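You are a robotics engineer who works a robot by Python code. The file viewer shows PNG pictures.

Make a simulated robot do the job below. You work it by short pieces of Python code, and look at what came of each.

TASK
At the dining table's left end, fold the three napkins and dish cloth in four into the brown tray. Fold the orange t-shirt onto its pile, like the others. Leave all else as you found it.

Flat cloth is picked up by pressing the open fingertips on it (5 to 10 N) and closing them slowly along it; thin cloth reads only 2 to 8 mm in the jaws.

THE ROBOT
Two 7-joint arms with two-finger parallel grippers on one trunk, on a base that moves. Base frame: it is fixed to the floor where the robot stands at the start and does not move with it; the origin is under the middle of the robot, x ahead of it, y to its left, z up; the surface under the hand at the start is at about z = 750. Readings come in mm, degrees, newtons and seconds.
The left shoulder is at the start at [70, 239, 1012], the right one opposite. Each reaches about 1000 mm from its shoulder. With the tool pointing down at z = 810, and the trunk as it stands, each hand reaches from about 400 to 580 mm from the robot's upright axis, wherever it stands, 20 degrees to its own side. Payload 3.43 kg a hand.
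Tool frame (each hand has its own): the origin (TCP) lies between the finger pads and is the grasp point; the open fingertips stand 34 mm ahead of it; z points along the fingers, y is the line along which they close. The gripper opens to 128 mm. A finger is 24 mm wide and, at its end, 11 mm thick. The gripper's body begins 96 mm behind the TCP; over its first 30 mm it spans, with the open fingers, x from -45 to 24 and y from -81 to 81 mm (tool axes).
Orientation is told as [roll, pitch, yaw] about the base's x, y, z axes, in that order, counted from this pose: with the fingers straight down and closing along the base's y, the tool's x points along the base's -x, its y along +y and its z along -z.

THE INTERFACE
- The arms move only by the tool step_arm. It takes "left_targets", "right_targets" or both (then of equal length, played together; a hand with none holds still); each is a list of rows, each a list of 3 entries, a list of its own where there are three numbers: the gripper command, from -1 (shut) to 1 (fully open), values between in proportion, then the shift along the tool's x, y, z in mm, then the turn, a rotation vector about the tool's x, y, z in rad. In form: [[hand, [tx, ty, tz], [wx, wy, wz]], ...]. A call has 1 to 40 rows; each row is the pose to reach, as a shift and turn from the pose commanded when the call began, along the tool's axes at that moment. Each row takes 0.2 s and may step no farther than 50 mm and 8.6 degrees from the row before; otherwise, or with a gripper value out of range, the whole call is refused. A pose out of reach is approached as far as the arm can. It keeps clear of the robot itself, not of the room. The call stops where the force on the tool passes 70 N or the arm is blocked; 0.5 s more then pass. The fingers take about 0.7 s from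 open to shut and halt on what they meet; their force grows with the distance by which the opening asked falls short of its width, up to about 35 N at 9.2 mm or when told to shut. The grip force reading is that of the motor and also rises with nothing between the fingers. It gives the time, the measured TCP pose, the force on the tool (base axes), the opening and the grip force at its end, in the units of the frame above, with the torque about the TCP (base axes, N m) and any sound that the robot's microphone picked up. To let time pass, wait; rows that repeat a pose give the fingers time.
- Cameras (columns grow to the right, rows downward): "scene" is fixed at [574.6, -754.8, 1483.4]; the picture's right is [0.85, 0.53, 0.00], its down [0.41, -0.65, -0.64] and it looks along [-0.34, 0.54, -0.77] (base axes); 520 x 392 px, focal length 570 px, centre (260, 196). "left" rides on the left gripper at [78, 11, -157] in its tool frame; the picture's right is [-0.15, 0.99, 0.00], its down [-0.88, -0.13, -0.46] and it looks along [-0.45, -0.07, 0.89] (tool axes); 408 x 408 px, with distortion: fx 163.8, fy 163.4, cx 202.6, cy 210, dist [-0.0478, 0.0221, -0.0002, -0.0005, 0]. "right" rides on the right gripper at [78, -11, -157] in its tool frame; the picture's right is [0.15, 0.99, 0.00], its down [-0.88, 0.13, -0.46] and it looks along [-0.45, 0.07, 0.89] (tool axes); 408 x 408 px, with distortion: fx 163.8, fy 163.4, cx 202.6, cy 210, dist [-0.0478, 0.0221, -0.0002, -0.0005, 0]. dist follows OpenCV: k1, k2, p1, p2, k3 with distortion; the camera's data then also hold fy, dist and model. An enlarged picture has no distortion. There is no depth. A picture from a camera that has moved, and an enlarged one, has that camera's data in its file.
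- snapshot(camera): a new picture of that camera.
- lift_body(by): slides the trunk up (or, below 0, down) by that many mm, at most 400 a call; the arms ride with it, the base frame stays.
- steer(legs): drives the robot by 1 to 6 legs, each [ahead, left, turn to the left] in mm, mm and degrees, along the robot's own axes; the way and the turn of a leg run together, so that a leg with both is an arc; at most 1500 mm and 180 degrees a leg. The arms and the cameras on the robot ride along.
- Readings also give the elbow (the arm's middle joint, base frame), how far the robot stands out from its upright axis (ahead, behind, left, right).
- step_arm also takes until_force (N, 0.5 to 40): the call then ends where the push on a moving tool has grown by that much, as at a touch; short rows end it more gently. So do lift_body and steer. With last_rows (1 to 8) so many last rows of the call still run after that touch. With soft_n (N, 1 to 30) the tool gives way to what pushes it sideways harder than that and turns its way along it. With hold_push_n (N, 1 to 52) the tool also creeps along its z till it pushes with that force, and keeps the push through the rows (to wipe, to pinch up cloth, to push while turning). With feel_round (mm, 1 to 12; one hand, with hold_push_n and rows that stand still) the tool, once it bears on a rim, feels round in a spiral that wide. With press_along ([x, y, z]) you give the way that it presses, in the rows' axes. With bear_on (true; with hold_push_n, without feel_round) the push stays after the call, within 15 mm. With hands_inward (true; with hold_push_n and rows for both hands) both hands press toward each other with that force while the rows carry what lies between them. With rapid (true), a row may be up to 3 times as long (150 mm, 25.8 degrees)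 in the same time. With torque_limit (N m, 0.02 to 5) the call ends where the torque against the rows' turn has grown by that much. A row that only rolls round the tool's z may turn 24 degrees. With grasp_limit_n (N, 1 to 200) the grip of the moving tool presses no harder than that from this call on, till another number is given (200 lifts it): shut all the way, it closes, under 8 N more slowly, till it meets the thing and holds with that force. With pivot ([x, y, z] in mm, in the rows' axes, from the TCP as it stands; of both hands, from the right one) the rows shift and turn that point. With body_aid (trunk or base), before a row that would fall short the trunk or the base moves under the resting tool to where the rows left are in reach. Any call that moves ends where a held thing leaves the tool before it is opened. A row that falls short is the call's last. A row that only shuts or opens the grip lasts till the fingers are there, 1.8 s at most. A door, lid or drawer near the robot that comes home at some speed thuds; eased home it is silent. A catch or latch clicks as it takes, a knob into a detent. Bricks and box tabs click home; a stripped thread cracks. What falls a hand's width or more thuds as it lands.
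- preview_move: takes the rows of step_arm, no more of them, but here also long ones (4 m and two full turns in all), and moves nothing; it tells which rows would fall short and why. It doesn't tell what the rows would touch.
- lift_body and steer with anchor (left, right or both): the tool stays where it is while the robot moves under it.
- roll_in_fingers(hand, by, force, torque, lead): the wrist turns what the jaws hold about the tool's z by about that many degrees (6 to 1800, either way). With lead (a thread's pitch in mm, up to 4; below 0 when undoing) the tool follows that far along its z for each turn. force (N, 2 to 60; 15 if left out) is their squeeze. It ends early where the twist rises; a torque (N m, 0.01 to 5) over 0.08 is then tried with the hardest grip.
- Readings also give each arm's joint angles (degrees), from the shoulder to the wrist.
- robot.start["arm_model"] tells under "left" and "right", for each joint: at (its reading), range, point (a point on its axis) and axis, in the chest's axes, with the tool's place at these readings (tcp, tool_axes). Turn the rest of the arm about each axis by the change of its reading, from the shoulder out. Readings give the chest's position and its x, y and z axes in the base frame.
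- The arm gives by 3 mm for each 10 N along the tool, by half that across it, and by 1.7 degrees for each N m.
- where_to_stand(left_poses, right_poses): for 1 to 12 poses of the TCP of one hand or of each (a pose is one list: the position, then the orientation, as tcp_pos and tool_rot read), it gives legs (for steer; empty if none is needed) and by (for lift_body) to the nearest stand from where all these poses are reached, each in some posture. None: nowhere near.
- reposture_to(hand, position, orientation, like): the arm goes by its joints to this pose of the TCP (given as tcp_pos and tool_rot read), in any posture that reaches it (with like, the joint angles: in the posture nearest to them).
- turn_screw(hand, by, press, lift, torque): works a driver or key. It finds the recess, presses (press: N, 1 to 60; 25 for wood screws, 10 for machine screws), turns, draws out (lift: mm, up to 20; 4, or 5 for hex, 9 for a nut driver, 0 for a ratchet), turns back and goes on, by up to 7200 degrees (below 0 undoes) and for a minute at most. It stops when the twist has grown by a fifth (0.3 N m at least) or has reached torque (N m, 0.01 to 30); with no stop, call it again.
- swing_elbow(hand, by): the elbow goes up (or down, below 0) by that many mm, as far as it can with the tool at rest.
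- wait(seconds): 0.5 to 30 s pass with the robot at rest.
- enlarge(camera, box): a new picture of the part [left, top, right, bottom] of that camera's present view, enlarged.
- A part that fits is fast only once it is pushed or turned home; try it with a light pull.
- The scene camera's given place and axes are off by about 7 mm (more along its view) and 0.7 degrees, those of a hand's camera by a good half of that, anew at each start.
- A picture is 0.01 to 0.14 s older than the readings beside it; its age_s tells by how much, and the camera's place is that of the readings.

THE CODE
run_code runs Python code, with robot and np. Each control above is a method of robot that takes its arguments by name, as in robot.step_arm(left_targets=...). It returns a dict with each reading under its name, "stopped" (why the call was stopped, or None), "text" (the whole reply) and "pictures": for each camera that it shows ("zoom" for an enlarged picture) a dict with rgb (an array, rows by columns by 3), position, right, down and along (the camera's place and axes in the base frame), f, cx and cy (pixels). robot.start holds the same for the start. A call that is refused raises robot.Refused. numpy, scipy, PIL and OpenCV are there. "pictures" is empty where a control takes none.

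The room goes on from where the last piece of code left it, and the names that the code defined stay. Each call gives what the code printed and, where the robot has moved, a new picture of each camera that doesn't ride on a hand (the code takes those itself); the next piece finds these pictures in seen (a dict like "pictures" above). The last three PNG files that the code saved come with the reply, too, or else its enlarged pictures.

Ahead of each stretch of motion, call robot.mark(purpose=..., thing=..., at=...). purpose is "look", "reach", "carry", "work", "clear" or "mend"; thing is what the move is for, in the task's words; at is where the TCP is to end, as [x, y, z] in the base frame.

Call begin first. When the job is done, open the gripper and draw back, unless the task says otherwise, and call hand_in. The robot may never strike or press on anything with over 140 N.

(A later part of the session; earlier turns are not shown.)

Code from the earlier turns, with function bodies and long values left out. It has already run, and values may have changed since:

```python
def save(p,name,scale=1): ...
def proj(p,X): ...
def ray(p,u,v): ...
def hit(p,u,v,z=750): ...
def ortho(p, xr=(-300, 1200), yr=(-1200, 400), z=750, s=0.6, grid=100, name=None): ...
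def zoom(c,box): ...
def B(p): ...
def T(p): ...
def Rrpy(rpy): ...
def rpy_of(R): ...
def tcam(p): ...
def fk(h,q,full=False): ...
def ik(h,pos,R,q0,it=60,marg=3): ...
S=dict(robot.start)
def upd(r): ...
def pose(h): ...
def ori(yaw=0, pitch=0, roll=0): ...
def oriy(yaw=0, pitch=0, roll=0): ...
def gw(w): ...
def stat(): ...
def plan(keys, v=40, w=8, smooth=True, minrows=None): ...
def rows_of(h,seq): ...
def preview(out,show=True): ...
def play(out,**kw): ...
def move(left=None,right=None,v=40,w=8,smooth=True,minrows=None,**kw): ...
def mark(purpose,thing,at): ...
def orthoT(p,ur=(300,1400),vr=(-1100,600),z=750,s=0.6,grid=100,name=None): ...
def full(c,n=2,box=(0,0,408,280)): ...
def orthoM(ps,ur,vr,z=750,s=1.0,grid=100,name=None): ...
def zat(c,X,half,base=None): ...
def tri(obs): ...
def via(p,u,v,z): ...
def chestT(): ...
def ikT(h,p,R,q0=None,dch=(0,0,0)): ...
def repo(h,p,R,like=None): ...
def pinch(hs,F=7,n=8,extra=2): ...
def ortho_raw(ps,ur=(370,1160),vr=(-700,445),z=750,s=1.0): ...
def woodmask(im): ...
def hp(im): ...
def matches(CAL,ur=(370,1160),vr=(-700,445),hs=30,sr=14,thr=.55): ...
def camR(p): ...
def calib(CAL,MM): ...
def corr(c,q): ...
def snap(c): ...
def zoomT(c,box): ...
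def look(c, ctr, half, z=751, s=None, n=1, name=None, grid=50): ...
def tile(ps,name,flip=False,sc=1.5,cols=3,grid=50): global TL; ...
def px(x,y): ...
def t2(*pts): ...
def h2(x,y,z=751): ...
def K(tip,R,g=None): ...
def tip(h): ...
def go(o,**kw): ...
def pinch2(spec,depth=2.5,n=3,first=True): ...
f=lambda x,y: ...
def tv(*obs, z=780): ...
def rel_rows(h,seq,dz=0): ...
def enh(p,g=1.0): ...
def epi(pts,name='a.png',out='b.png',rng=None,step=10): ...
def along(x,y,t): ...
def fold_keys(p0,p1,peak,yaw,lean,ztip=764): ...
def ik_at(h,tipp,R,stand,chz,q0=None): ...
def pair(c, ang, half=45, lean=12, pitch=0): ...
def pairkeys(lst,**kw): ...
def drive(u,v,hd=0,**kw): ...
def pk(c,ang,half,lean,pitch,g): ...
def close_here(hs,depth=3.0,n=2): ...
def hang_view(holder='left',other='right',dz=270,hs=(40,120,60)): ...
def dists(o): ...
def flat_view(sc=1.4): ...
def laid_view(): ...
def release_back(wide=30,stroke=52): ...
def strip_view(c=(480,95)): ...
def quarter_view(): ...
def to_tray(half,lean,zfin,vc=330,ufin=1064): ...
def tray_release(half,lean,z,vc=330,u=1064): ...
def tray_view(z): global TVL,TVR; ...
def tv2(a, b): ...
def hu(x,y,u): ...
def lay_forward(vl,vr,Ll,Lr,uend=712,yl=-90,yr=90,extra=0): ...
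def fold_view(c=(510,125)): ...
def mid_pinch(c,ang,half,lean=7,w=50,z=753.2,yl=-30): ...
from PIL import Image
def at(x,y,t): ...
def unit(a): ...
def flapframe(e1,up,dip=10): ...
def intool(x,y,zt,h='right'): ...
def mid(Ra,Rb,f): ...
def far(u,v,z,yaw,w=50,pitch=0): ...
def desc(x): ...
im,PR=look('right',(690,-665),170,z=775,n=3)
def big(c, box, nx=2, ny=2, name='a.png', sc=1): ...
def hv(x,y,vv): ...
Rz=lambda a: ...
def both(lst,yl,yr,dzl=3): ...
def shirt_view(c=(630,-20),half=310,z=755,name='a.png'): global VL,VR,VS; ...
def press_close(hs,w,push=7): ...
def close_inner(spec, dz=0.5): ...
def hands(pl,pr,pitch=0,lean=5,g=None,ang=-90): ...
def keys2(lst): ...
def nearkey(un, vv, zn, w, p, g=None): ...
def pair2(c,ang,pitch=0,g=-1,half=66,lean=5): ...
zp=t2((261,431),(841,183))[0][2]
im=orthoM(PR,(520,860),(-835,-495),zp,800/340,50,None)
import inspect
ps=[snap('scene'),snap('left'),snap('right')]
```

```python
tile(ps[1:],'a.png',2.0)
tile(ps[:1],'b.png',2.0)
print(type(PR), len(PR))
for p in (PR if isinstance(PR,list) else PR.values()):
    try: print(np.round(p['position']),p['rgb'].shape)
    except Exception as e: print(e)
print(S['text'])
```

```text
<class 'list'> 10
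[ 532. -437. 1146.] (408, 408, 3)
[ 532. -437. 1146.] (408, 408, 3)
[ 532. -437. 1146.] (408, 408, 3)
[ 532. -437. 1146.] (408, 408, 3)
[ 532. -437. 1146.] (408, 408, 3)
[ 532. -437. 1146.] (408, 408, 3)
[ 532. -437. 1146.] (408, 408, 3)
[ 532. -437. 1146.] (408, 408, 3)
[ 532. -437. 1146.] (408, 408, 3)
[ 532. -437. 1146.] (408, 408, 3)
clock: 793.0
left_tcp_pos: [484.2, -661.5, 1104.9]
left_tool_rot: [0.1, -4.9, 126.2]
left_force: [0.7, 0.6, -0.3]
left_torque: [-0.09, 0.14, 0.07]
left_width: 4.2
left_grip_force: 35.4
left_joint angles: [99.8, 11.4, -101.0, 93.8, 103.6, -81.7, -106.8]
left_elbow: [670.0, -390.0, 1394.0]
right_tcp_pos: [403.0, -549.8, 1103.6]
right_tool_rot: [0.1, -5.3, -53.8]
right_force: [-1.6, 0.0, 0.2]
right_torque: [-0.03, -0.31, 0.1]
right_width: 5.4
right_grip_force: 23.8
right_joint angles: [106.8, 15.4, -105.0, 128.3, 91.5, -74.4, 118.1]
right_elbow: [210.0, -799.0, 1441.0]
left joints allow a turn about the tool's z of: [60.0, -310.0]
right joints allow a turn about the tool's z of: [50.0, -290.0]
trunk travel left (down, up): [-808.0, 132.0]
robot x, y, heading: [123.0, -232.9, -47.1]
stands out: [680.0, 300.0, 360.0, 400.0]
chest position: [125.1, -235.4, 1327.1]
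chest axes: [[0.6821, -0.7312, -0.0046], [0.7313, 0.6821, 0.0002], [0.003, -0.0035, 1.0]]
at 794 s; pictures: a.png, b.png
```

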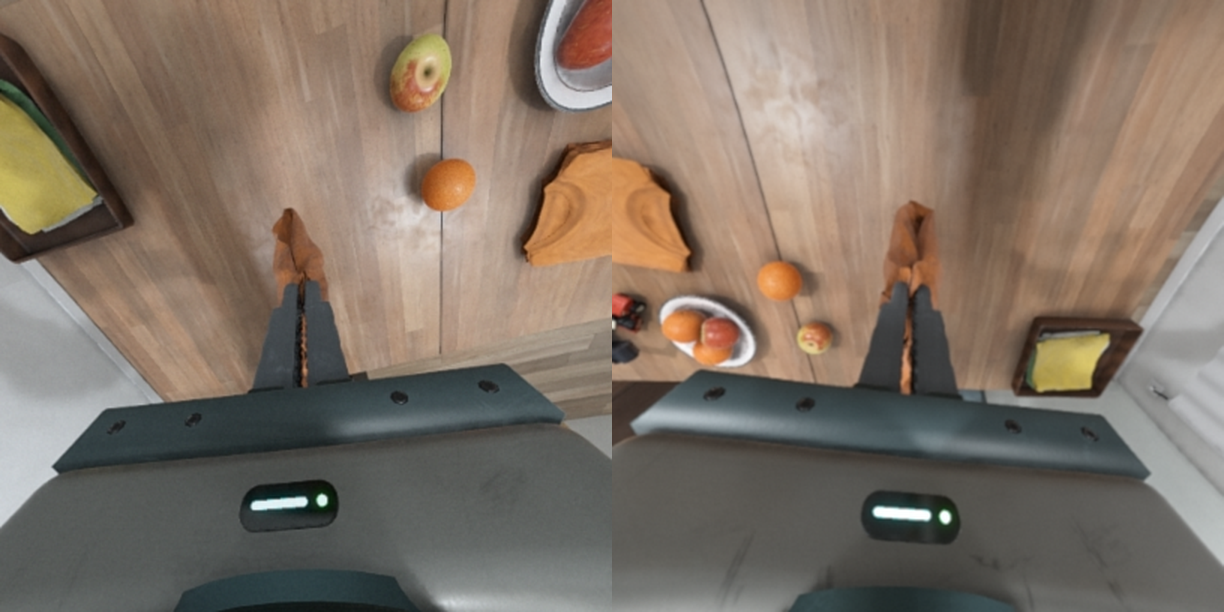

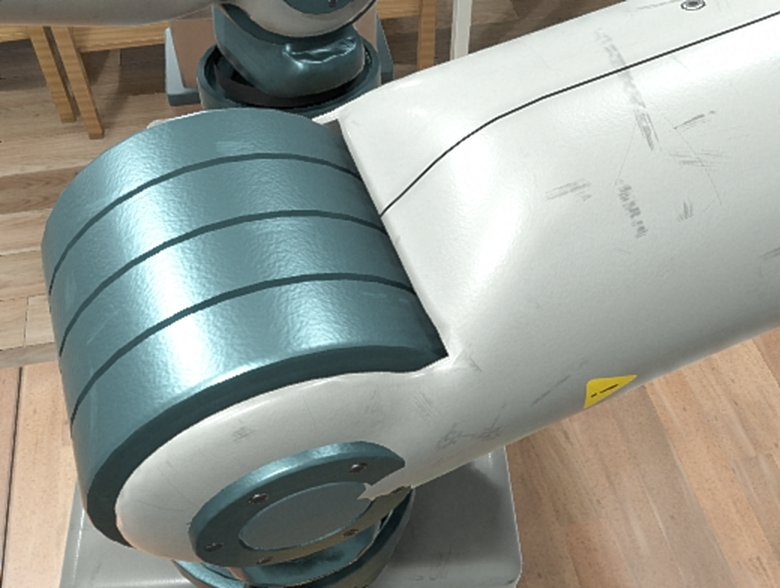

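```python
from PIL import Image
st=robot.start['pictures']['scene']
Image.fromarray(st['rgb']).resize((1040,784),Image.LANCZOS).save('a.png')
Image.fromarray(PR[0]['rgb']).resize((816,816),Image.LANCZOS).save('b.png')
qL=S['left_joint angles'];qR=S['right_joint angles']
seq=[([681,-668,1070],-187,0),([676,-768,1000],-187,0),([678,-760,965],-187,3),([686,-690,915],-187,12),([695,-615,850],-187,20),([701,-558,800],-187,25),([706,-515,800],-187,25),([706,-515,950],-187,10)]
for stand in [(190,-650,0),(150,-640,0)]:
  for cz in (1327,1250):
    print(stand,cz);ql,qr=qL,qR
    for c,a,p in seq:
        kl,kr=pair2(c,a,p)
        ql,okl=ik_at('left',kl[0]+34*kl[1][:,2],kl[1],stand,cz,ql);qr,okr=ik_at('right',kr[0]+34*kr[1][:,2],kr[1],stand,cz,qr)
        print('  ',c,p,ql,okl,qr,okr)
```

```text
(190, -650, 0) 1327
   [681, -668, 1070] 0 [99, 11, -101, 93, 104, -82, -108] True [106, 15, -105, 127, 92, -74, 117] True
   [676, -768, 1000] 0 [93, -2, -104, 81, 100, -78, -106] True [101, 28, -115, 136, 78, -71, 115] True
   [678, -760, 965] 3 [90, 0, -105, 82, 98, -74, -107] True [98, 24, -117, 133, 75, -72, 117] True
   [686, -690, 915] 12 [84, 14, -106, 90, 94, -64, -114] True [92, 7, -118, 117, 80, -77, 118] True
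   [695, -615, 850] 20 [77, 25, -105, 89, 95, -55, -128] True [85, -8, -121, 96, 84, -81, 113] True
   [701, -558, 800] 25 [70, 31, -103, 84, 99, -51, -143] True [77, -19, -124, 75, 87, -84, 105] True
   [706, -515, 800] 25 [70, 35, -102, 83, 101, -53, -149] True [61, -20, -102, 65, 64, -103, 96] True
   [706, -515, 950] 10 [89, 33, -106, 98, 97, -68, -126] True [71, -9, -88, 94, 70, -107, 107] True
(190, -650, 0) 1250
   [681, -668, 1070] 0 [105, 12, -97, 92, 109, -87, -109] True [113, 17, -99, 126, 103, -77, 113] True
   [676, -768, 1000] 0 [99, -1, -100, 82, 106, -83, -106] True [108, 30, -107, 137, 91, -75, 111] True
   [678, -760, 965] 3 [96, 1, -101, 84, 103, -78, -107] True [105, 26, -110, 135, 87, -76, 114] True
   [686, -690, 915] 12 [90, 15, -102, 93, 99, -69, -112] True [100, 9, -113, 121, 89, -80, 117] True
   [695, -615, 850] 20 [82, 27, -102, 95, 97, -61, -124] True [93, -7, -116, 101, 91, -83, 113] True
   [701, -558, 800] 25 [76, 34, -101, 92, 100, -57, -138] True [86, -18, -120, 83, 93, -86, 107] True
   [706, -515, 800] 25 [76, 38, -100, 91, 102, -58, -143] True [75, -20, -108, 73, 81, -100, 103] True
   [706, -515, 950] 10 [94, 35, -102, 100, 102, -74, -125] True [87, -9, -93, 96, 86, -99, 111] True
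(150, -640, 0) 1327
   [681, -668, 1070] 0 [98, 9, -101, 84, 104, -83, -114] True [106, 18, -106, 122, 93, -74, 110] True
   [676, -768, 1000] 0 [92, -5, -103, 70, 101, -80, -114] True [101, 31, -115, 130, 80, -71, 107] True
   [678, -760, 965] 3 [89, -3, -104, 72, 99, -76, -115] True [98, 26, -117, 127, 77, -72, 109] True
   [686, -690, 915] 12 [83, 11, -104, 80, 97, -66, -121] True [92, 9, -118, 113, 81, -76, 111] True
   [695, -615, 850] 20 [76, 22, -102, 80, 98, -58, -134] True [85, -6, -121, 91, 85, -80, 106] True
   [701, -558, 800] 25 [69, 27, -100, 74, 102, -55, -149] True [77, -18, -124, 70, 87, -83, 99] True
   [706, -515, 800] 25 [69, 31, -99, 74, 104, -57, -154] True [60, -19, -99, 59, 60, -103, 89] True
   [706, -515, 950] 10 [88, 30, -104, 89, 99, -70, -131] True [70, -7, -85, 89, 66, -108, 100] True
(150, -640, 0) 1250
   [681, -668, 1070] 0 [104, 9, -98, 82, 109, -89, -115] True [113, 19, -101, 121, 102, -78, 106] True
   [676, -768, 1000] 0 [98, -4, -100, 71, 106, -85, -114] True [108, 32, -108, 131, 91, -75, 103] True
   [678, -760, 965] 3 [95, -2, -101, 73, 104, -80, -114] True [105, 28, -111, 129, 88, -75, 106] True
   [686, -690, 915] 12 [89, 12, -101, 84, 101, -71, -119] True [100, 11, -114, 116, 89, -79, 110] True
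   [695, -615, 850] 20 [82, 24, -100, 86, 100, -63, -130] True [93, -5, -117, 97, 91, -83, 107] True
   [701, -558, 800] 25 [75, 30, -98, 82, 103, -60, -143] True [86, -17, -120, 78, 93, -86, 101] True
   [706, -515, 800] 25 [75, 34, -98, 82, 104, -61, -148] True [76, -19, -108, 69, 80, -99, 97] True
   [706, -515, 950] 10 [93, 31, -101, 91, 103, -76, -130] True [88, -7, -93, 92, 86, -98, 105] True
at 794 s; pictures: a.png, b.png
```

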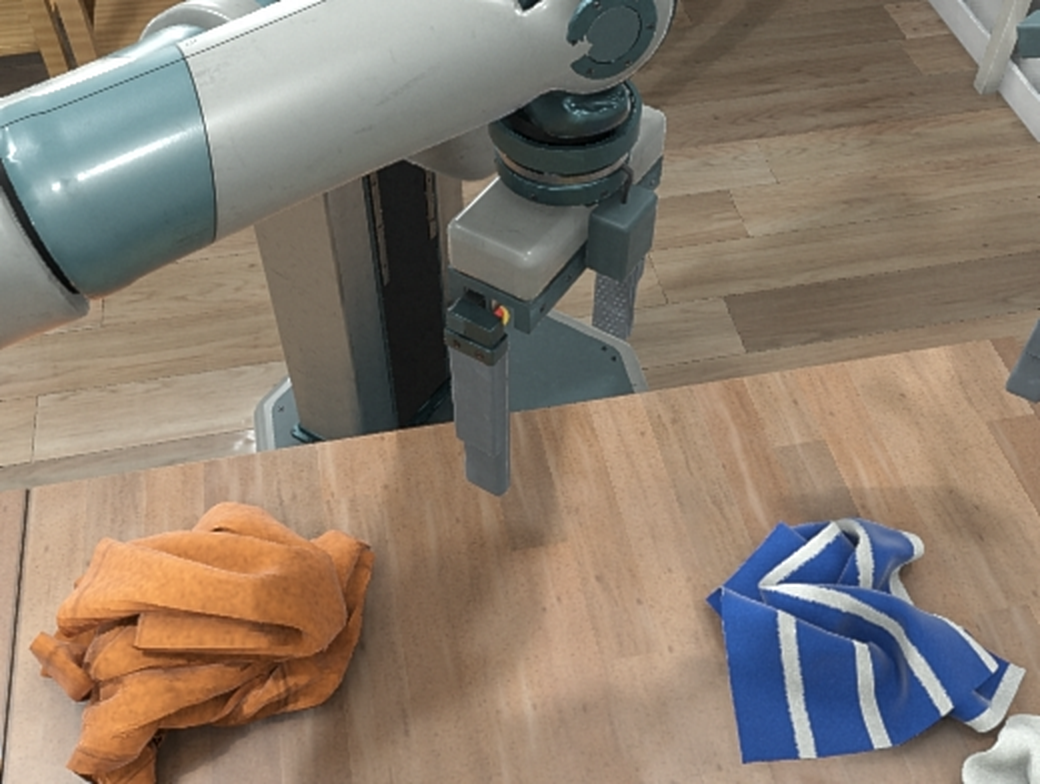

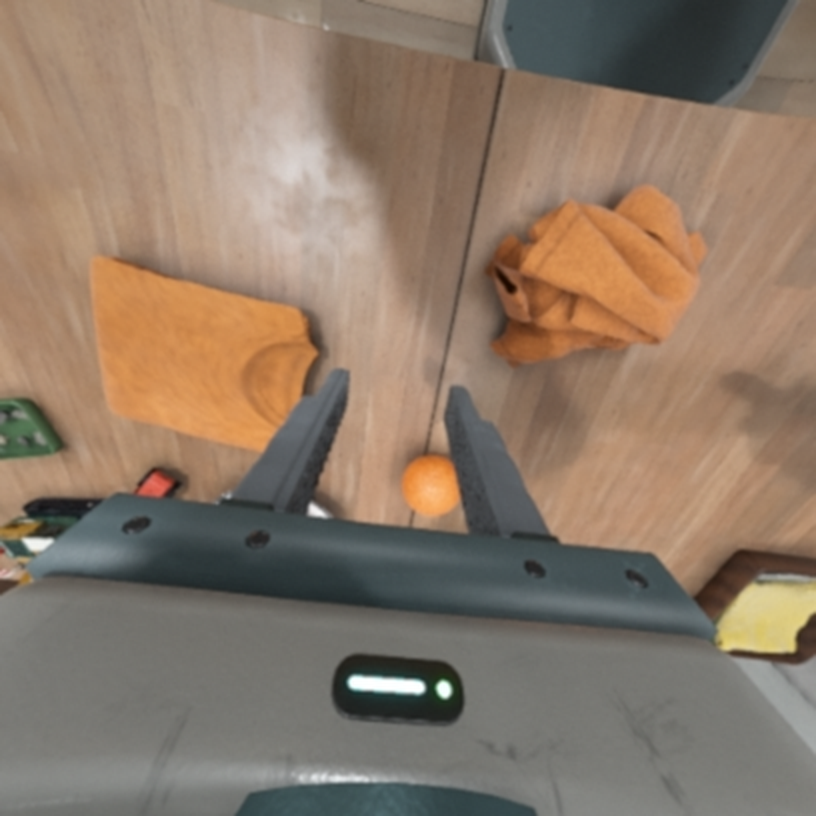

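```python
mark('carry','orange t-shirt',[641,-660,1104])
r=drive(150,-640,0)
stat();print(r['text'][:200])
ps=[snap('left'),snap('right')]
tile(ps,'a.png',2.2)
```

```text
left tcp [ 715. -649. 1104.] tip [ 712. -649. 1071.] rpy [  0.  -5. 174.] w 4.2 gf 35.0 F [-0.2  0.4 -0.6] q [100, 12, -101, 94, 104, -82, -107] elb [ 640. -330. 1394.]
right tcp [ 578. -633. 1103.] tip [ 581. -634. 1069.] rpy [ 0. -5. -6.] w 5.4 gf 24.5 F [-0.8 -0.2  0.8] q [107, 15, -105, 128, 92, -74, 118] elb [ 630. -945. 1441.]
robot [ 151. -627.] 0.5 chest z 1327.1 t 797.5 stopped None
clock: 797.5
left_tcp_pos: [15.3, -965.2, 1104.5]
left_tool_rot: [0.2, -5.0, 126.9]
left_force: [0.2, 0.4, -0.6]
left_torque: [-0.04, 0.05, 0.06]
left_width: 4.2
left_grip_force: 35.0
left_joint angle
at 799 s; pictures: scene, a.png
```

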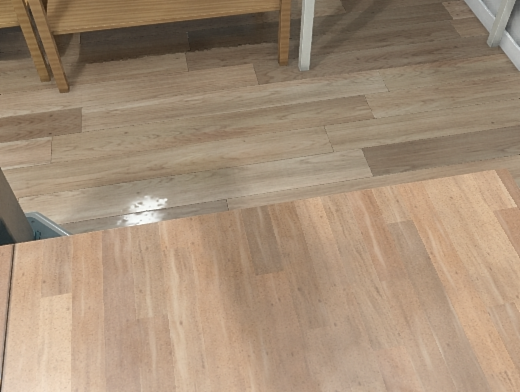

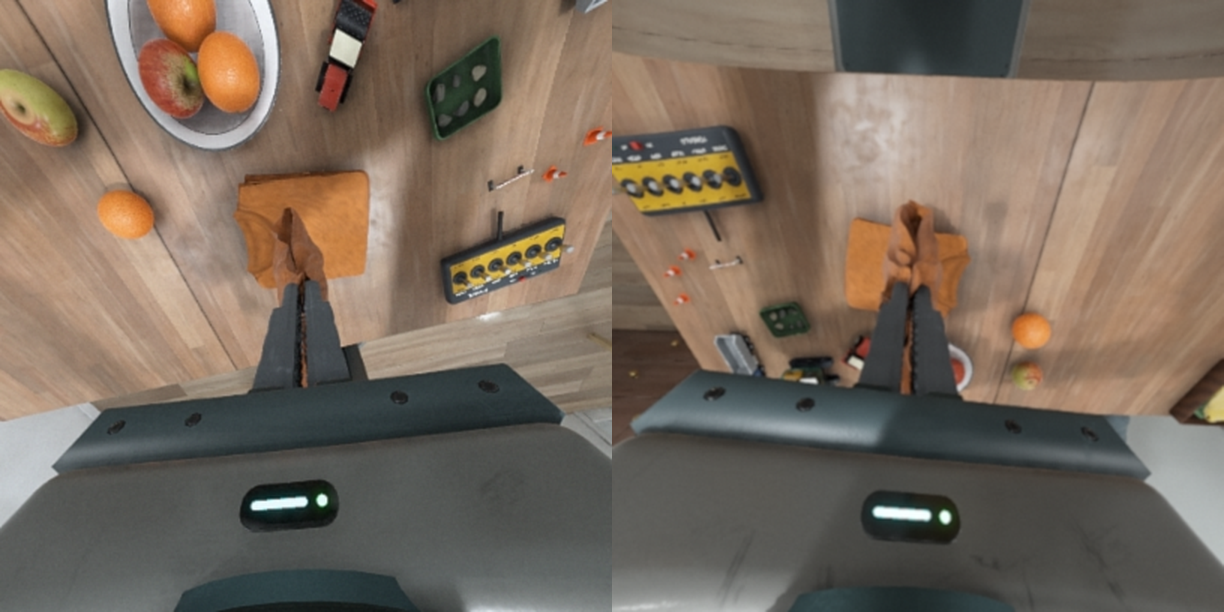

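```python
a,pa=look('left',(690,-655),200,z=781,n=2)
b,pb=look('right',(690,-655),200,z=781,n=2)
tile([a,b],'a.png',1.0)
print(np.round(pa[0]['position']),np.round(pb[0]['position']))
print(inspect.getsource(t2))
```

```text
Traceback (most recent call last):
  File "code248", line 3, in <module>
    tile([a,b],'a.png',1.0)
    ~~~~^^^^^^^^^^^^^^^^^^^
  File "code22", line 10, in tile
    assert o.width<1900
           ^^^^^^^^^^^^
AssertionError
at 801 s; pictures: 1702_zoom.png, 1703_zoom.png, 1704_zoom.png
```

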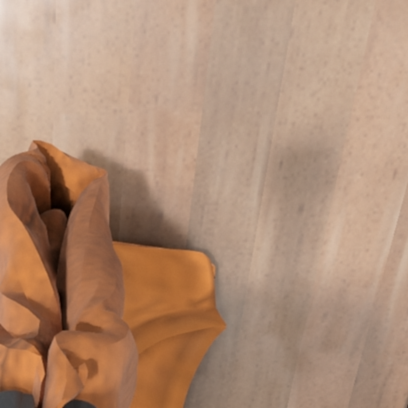

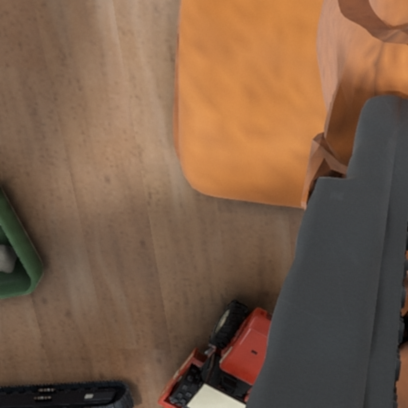

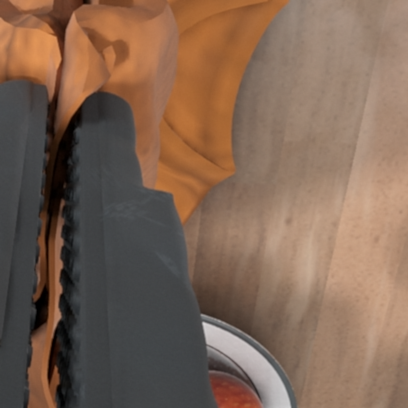

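```python
tile([a,b],'a.png',sc=1.0)
```

```text
at 801 s; pictures: a.png
```

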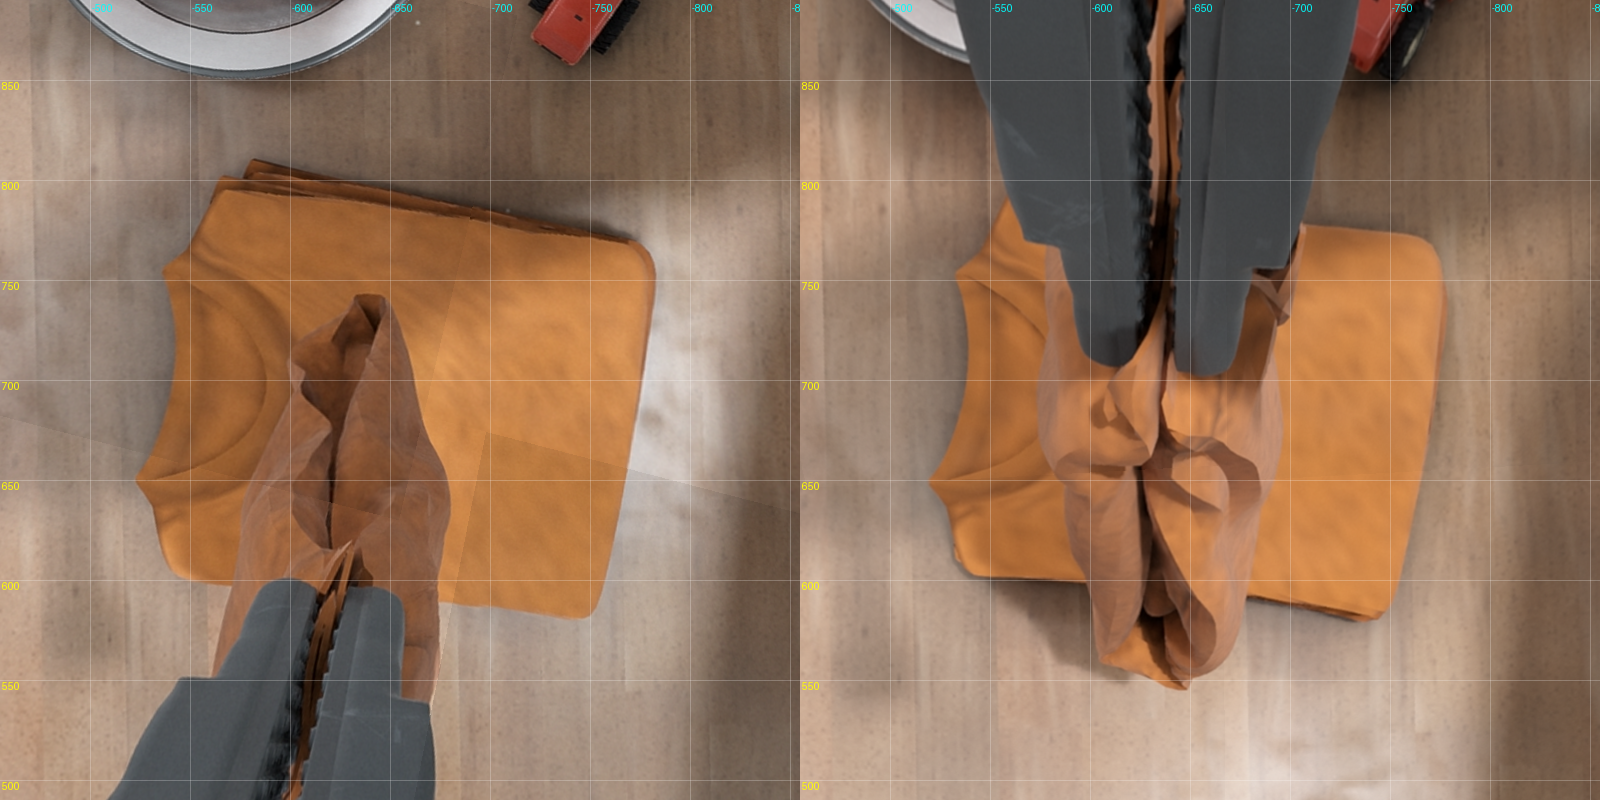

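```python
F=np.array([675.,-766]);d83=np.array([np.cos(np.radians(83)),np.sin(np.radians(83))])
def P2(s,z,pitch=0,g=-1,half=66): 
    c=F+s*d83;return pair2([c[0],c[1],z],-187,pitch,g,half)
mark('carry','orange t-shirt',[741,-774,1018])
o=plan(keys2([P2(12,1035),P2(0,984)]),v=[24,14]);dists(o)
go(o);stat()
a,pa=look('left',(690,-700),170,z=783,n=1)
b,pb=look('right',(670,-700),170,z=783,n=1)
tile([a,b],'a.png',sc=1.0)
```

```text
[132, 132, 132, 132, 132, 132, 132, 132, 132, 132]
left tcp [ 742. -775. 1018.] tip [ 740. -775.  985.] rpy [ -0.  -5. 173.] w 4.2 gf 34.8 F [-0.3  0.3 -0.6] q [91, -7, -104, 70, 100, -79, -112] elb [ 641. -467. 1329.]
right tcp [ 606. -758. 1018.] tip [ 609. -758.  985.] rpy [ 0. -5. -7.] w 5.4 gf 25.0 F [-1.2 -0.7  0.6] q [99, 33, -115, 132, 77, -72, 108] elb [  598. -1072.  1373.]
robot [ 151. -627.] 0.5 chest z 1327.4 t 803.8 stopped None
at 806 s; pictures: scene, a.png
```

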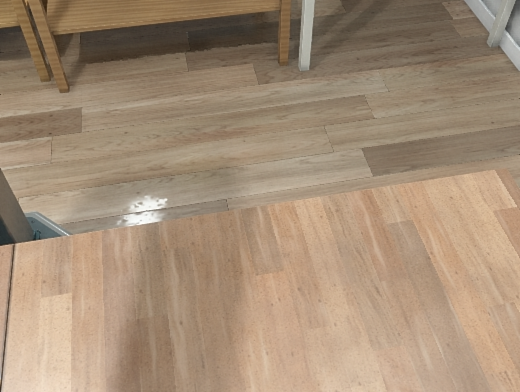

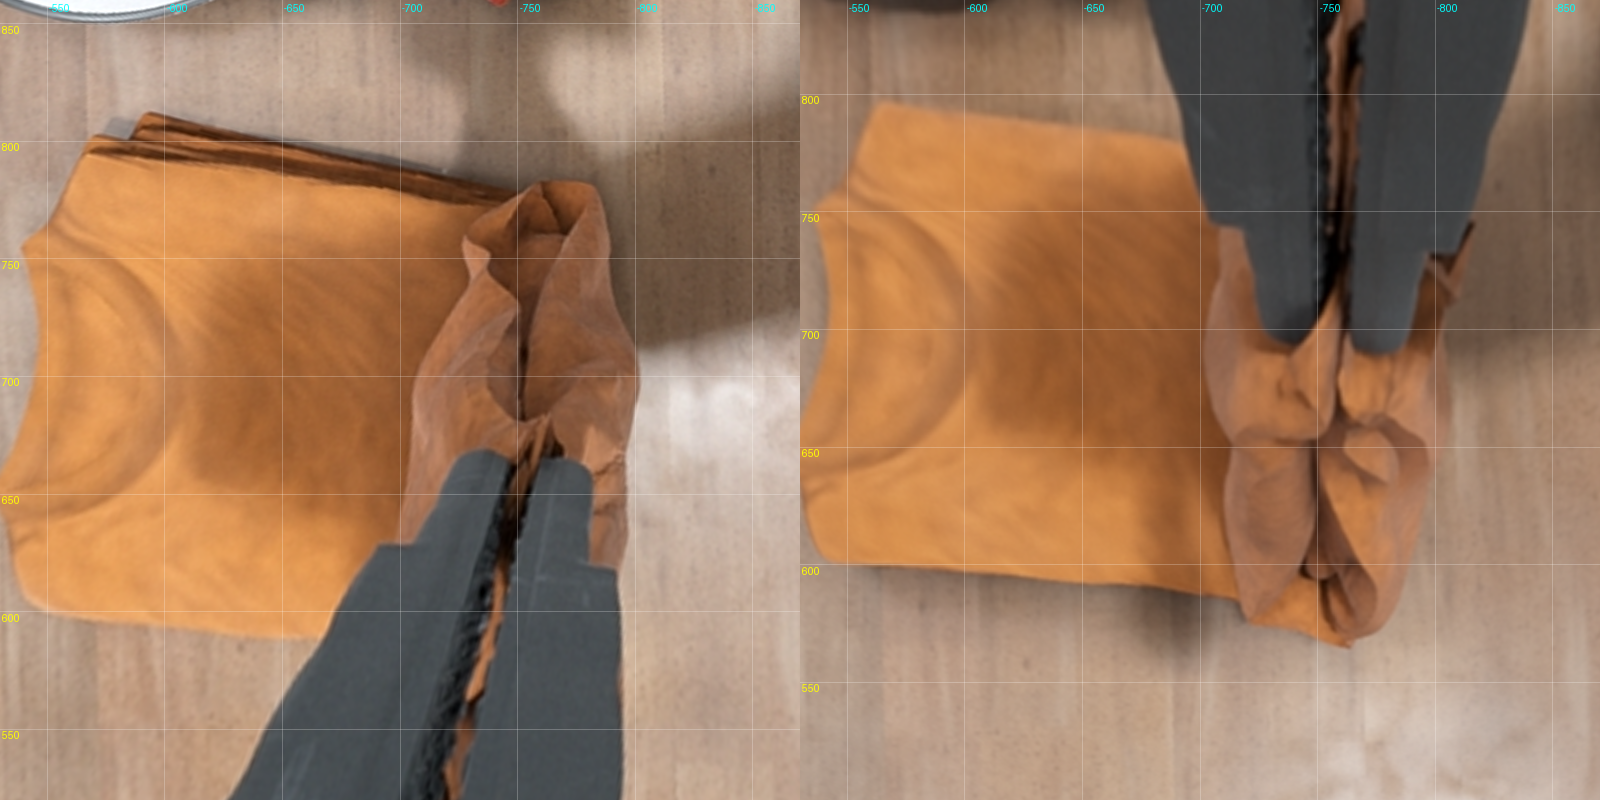

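```python
c=F+160*d83;mark('carry','orange t-shirt',[c[0]+66,c[1]+5,880])
o=plan(keys2([P2(12,962,3),P2(55,925,9),P2(108,882,16),P2(158,845,22)]),v=15);dists(o)
go(o);stat()
a,pa=look('left',(690,-660),170,z=795,n=1)
b,pb=look('right',(680,-660),170,z=795,n=1)
tile([a,b],'a.png',sc=1.0)
tile([pa[0],pb[0]],'b.png',sc=2.0)
```

```text
[132, 132, 132, 132, 132, 132, 132, 132, 132, 132, 132, 132, 132, 132, 132, 132]
left tcp [ 764. -605.  876.] tip [ 760. -617.  844.] rpy [ 22.  -5. 171.] w 4.2 gf 35.0 F [ 0.3  1.1 -0.1] q [75, 21, -102, 80, 98, -57, -135] elb [ 613. -258. 1213.]
right tcp [ 628. -589.  876.] tip [ 629. -602.  844.] rpy [-22.  -4.  -5.] w 5.1 gf 24.5 F [-0.5 -0.8  1.2] q [84, -6, -120, 92, 84, -84, 107] elb [ 641. -793. 1263.]
robot [ 151. -627.] 0.5 chest z 1326.5 t 811.2 stopped None
at 811 s; pictures: scene, a.png, b.png
```

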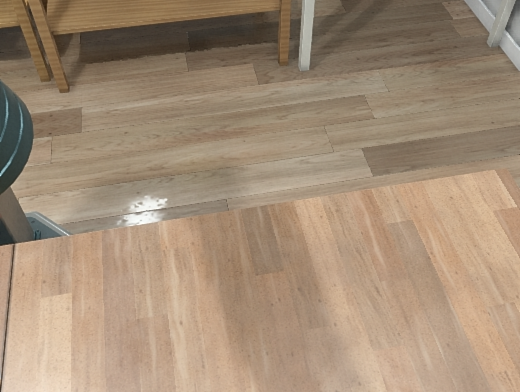

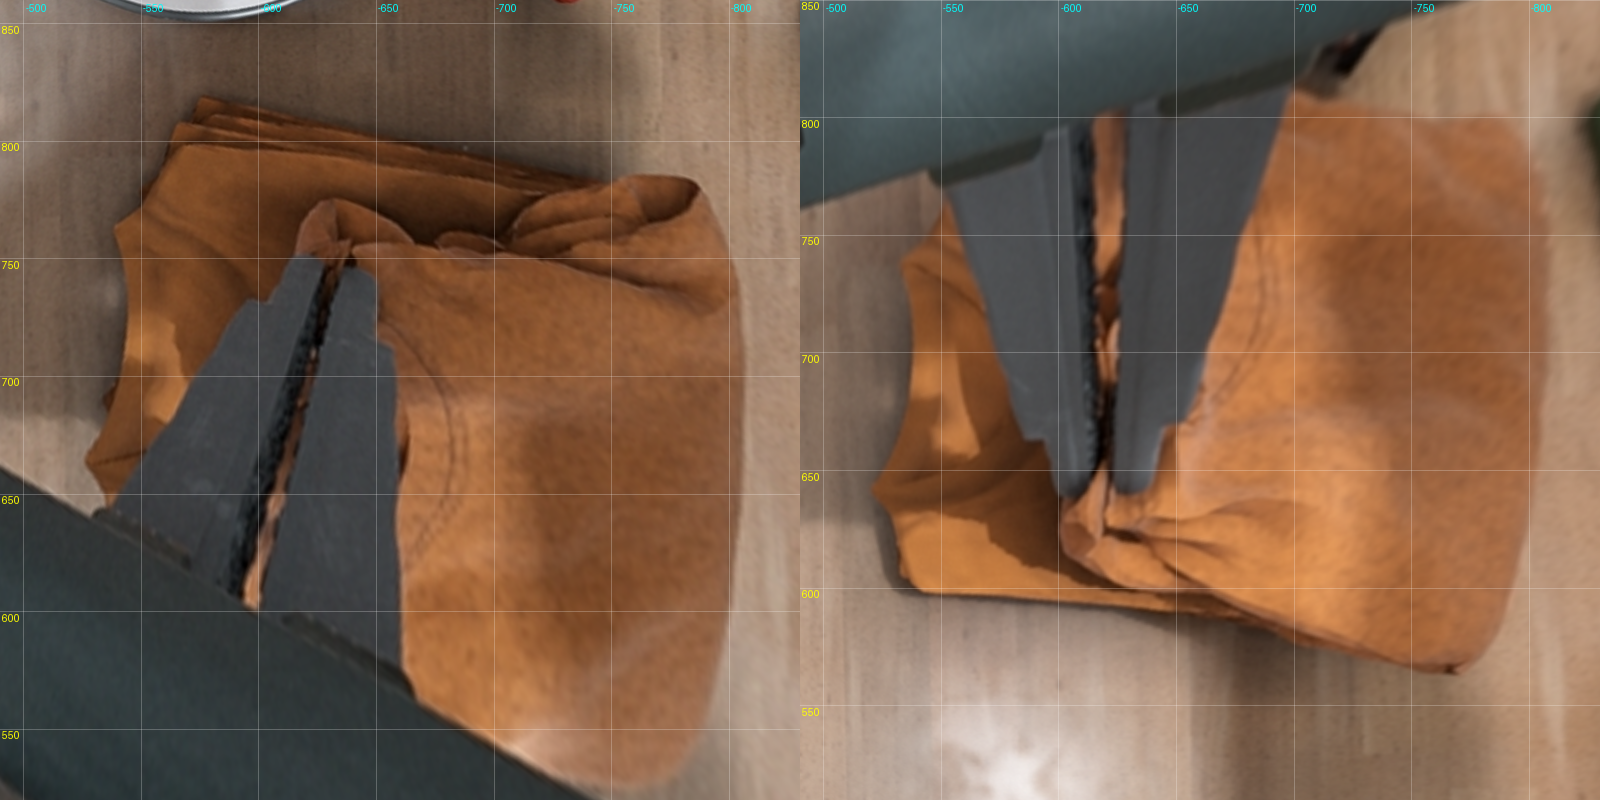

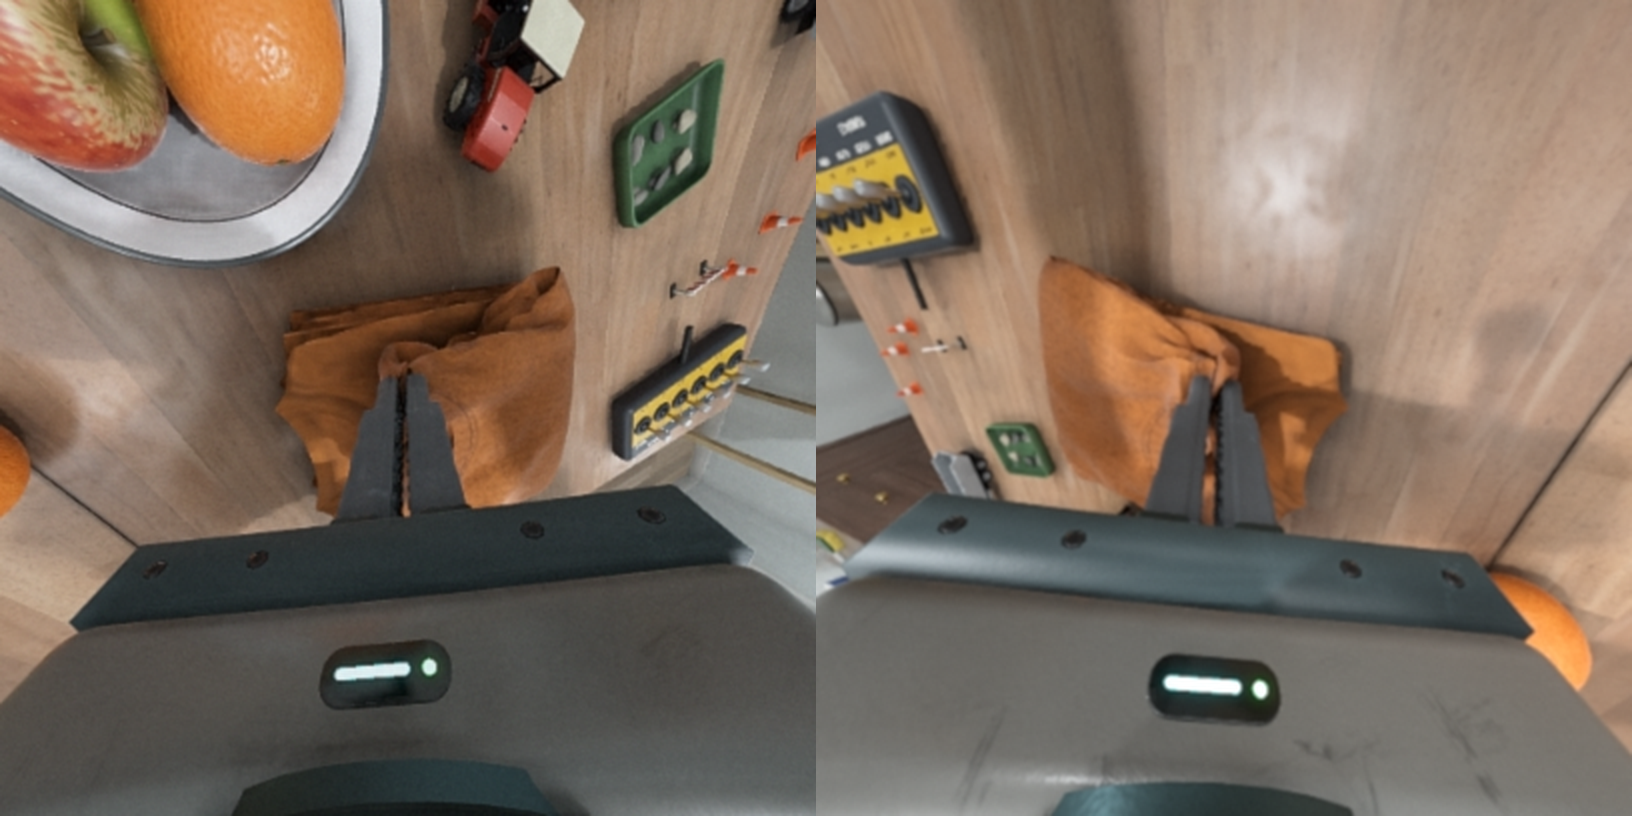

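```python
c=F+208*d83;mark('carry','orange t-shirt',[c[0]+70,c[1]+6,835])
o=plan(keys2([P2(188,826,26),P2(208,805,28)]),v=11);dists(o)
go(o);stat()
a,pa=look('left',(690,-660),170,z=795,n=1)
b,pb=look('right',(680,-660),170,z=795,n=1)
tile([a,b],'a.png',sc=1.0)
tile([pa[0],pb[0]],'b.png',sc=2.0)
```

```text
[132, 132, 132, 132, 132, 132, 132]
left tcp [ 771. -553.  835.] tip [ 766. -568.  805.] rpy [ 28.  -5. 171.] w 4.2 gf 35.0 F [0.  0.8 1.6] q [68, 27, -97, 75, 103, -55, -150] elb [ 584. -222. 1175.]
right tcp [ 634. -535.  835.] tip [ 635. -551.  805.] rpy [-28.  -5.  -5.] w 5.1 gf 23.6 F [-0.9 -1.9  3.5] q [74, -15, -118, 72, 82, -91, 100] elb [ 608. -722. 1203.]
robot [ 151. -627.] 0.5 chest z 1327.7 t 813.2 stopped None
at 814 s; pictures: scene, a.png, b.png
```

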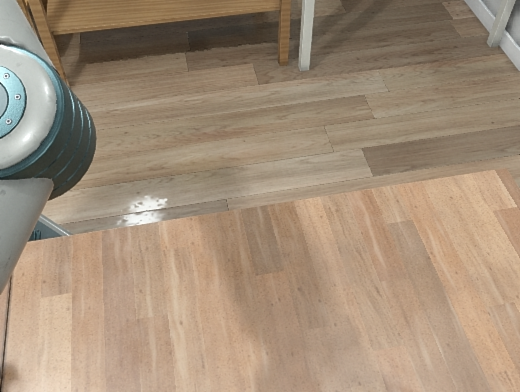

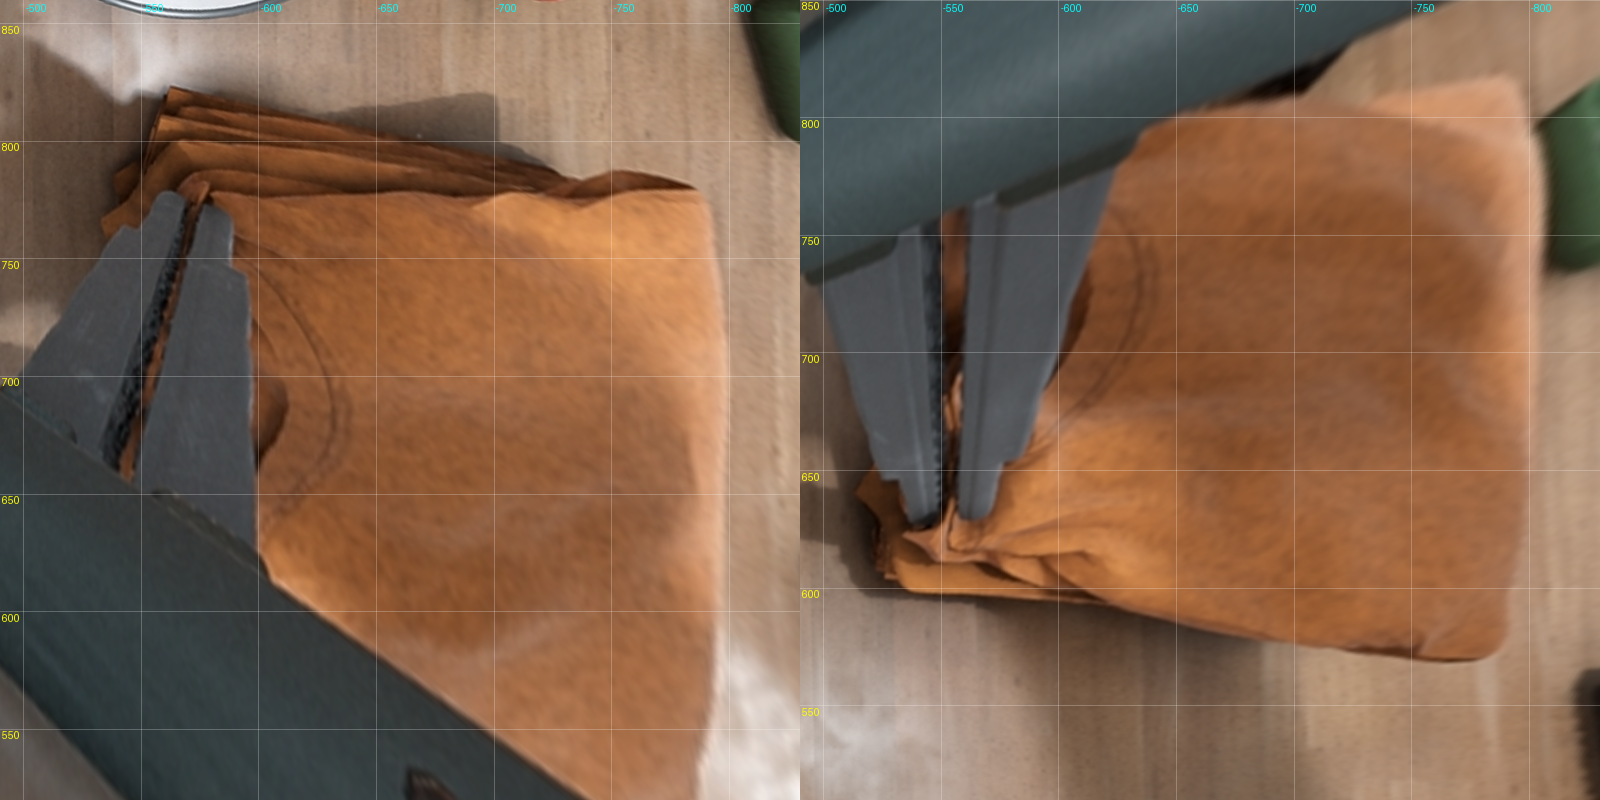

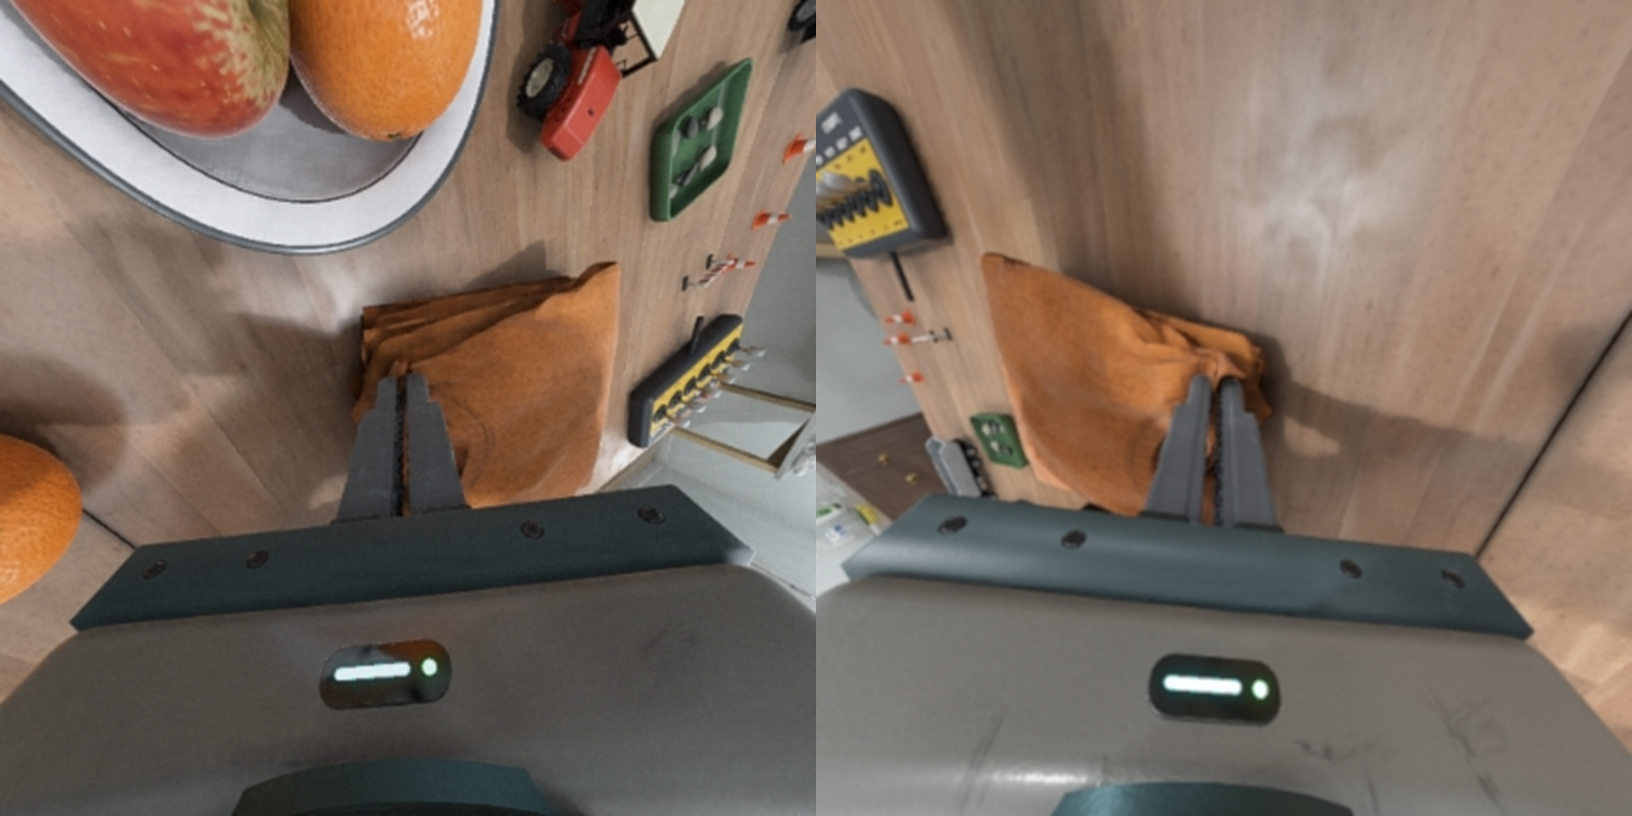

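```python
c=F+262*d83;mark('clear','orange t-shirt',[c[0]+66,c[1]-8,1000])
g=gw(28)
o=plan(keys2([P2(213,807,28),P2(224,809,26,g),P2(244,804,19,g),P2(268,802,14,g),P2(274,850,10,g),P2(262,965,0,g)]),v=[8,8,8,10,25,40],minrows=[1,3,2,2,2,3])
go(o);stat()
a,pa=look('left',(690,-655),170,z=797,n=2)
b,pb=look('right',(680,-655),170,z=797,n=2)
tile([a,b],'a.png',sc=1.0)
tile([pa[0],pb[0]],'b.png',sc=2.0)
```

```text
left tcp [ 775. -514.  998.] tip [ 772. -514.  965.] rpy [ -0.  -5. 173.] w 28.2 gf 0.1 F [ 0.1 -0.1 -0.8] q [91, 24, -106, 90, 95, -77, -123] elb [ 622. -238. 1328.]
right tcp [ 638. -498.  999.] tip [ 641. -498.  965.] rpy [-0. -5. -7.] w 27.9 gf 0.0 F [-1.7 -1.3  0.7] q [87, -1, -102, 100, 80, -81, 110] elb [ 650. -826. 1302.]
robot [ 151. -627.] 0.5 chest z 1328.0 t 818.7 stopped None
at 819 s; pictures: scene, a.png, b.png
```

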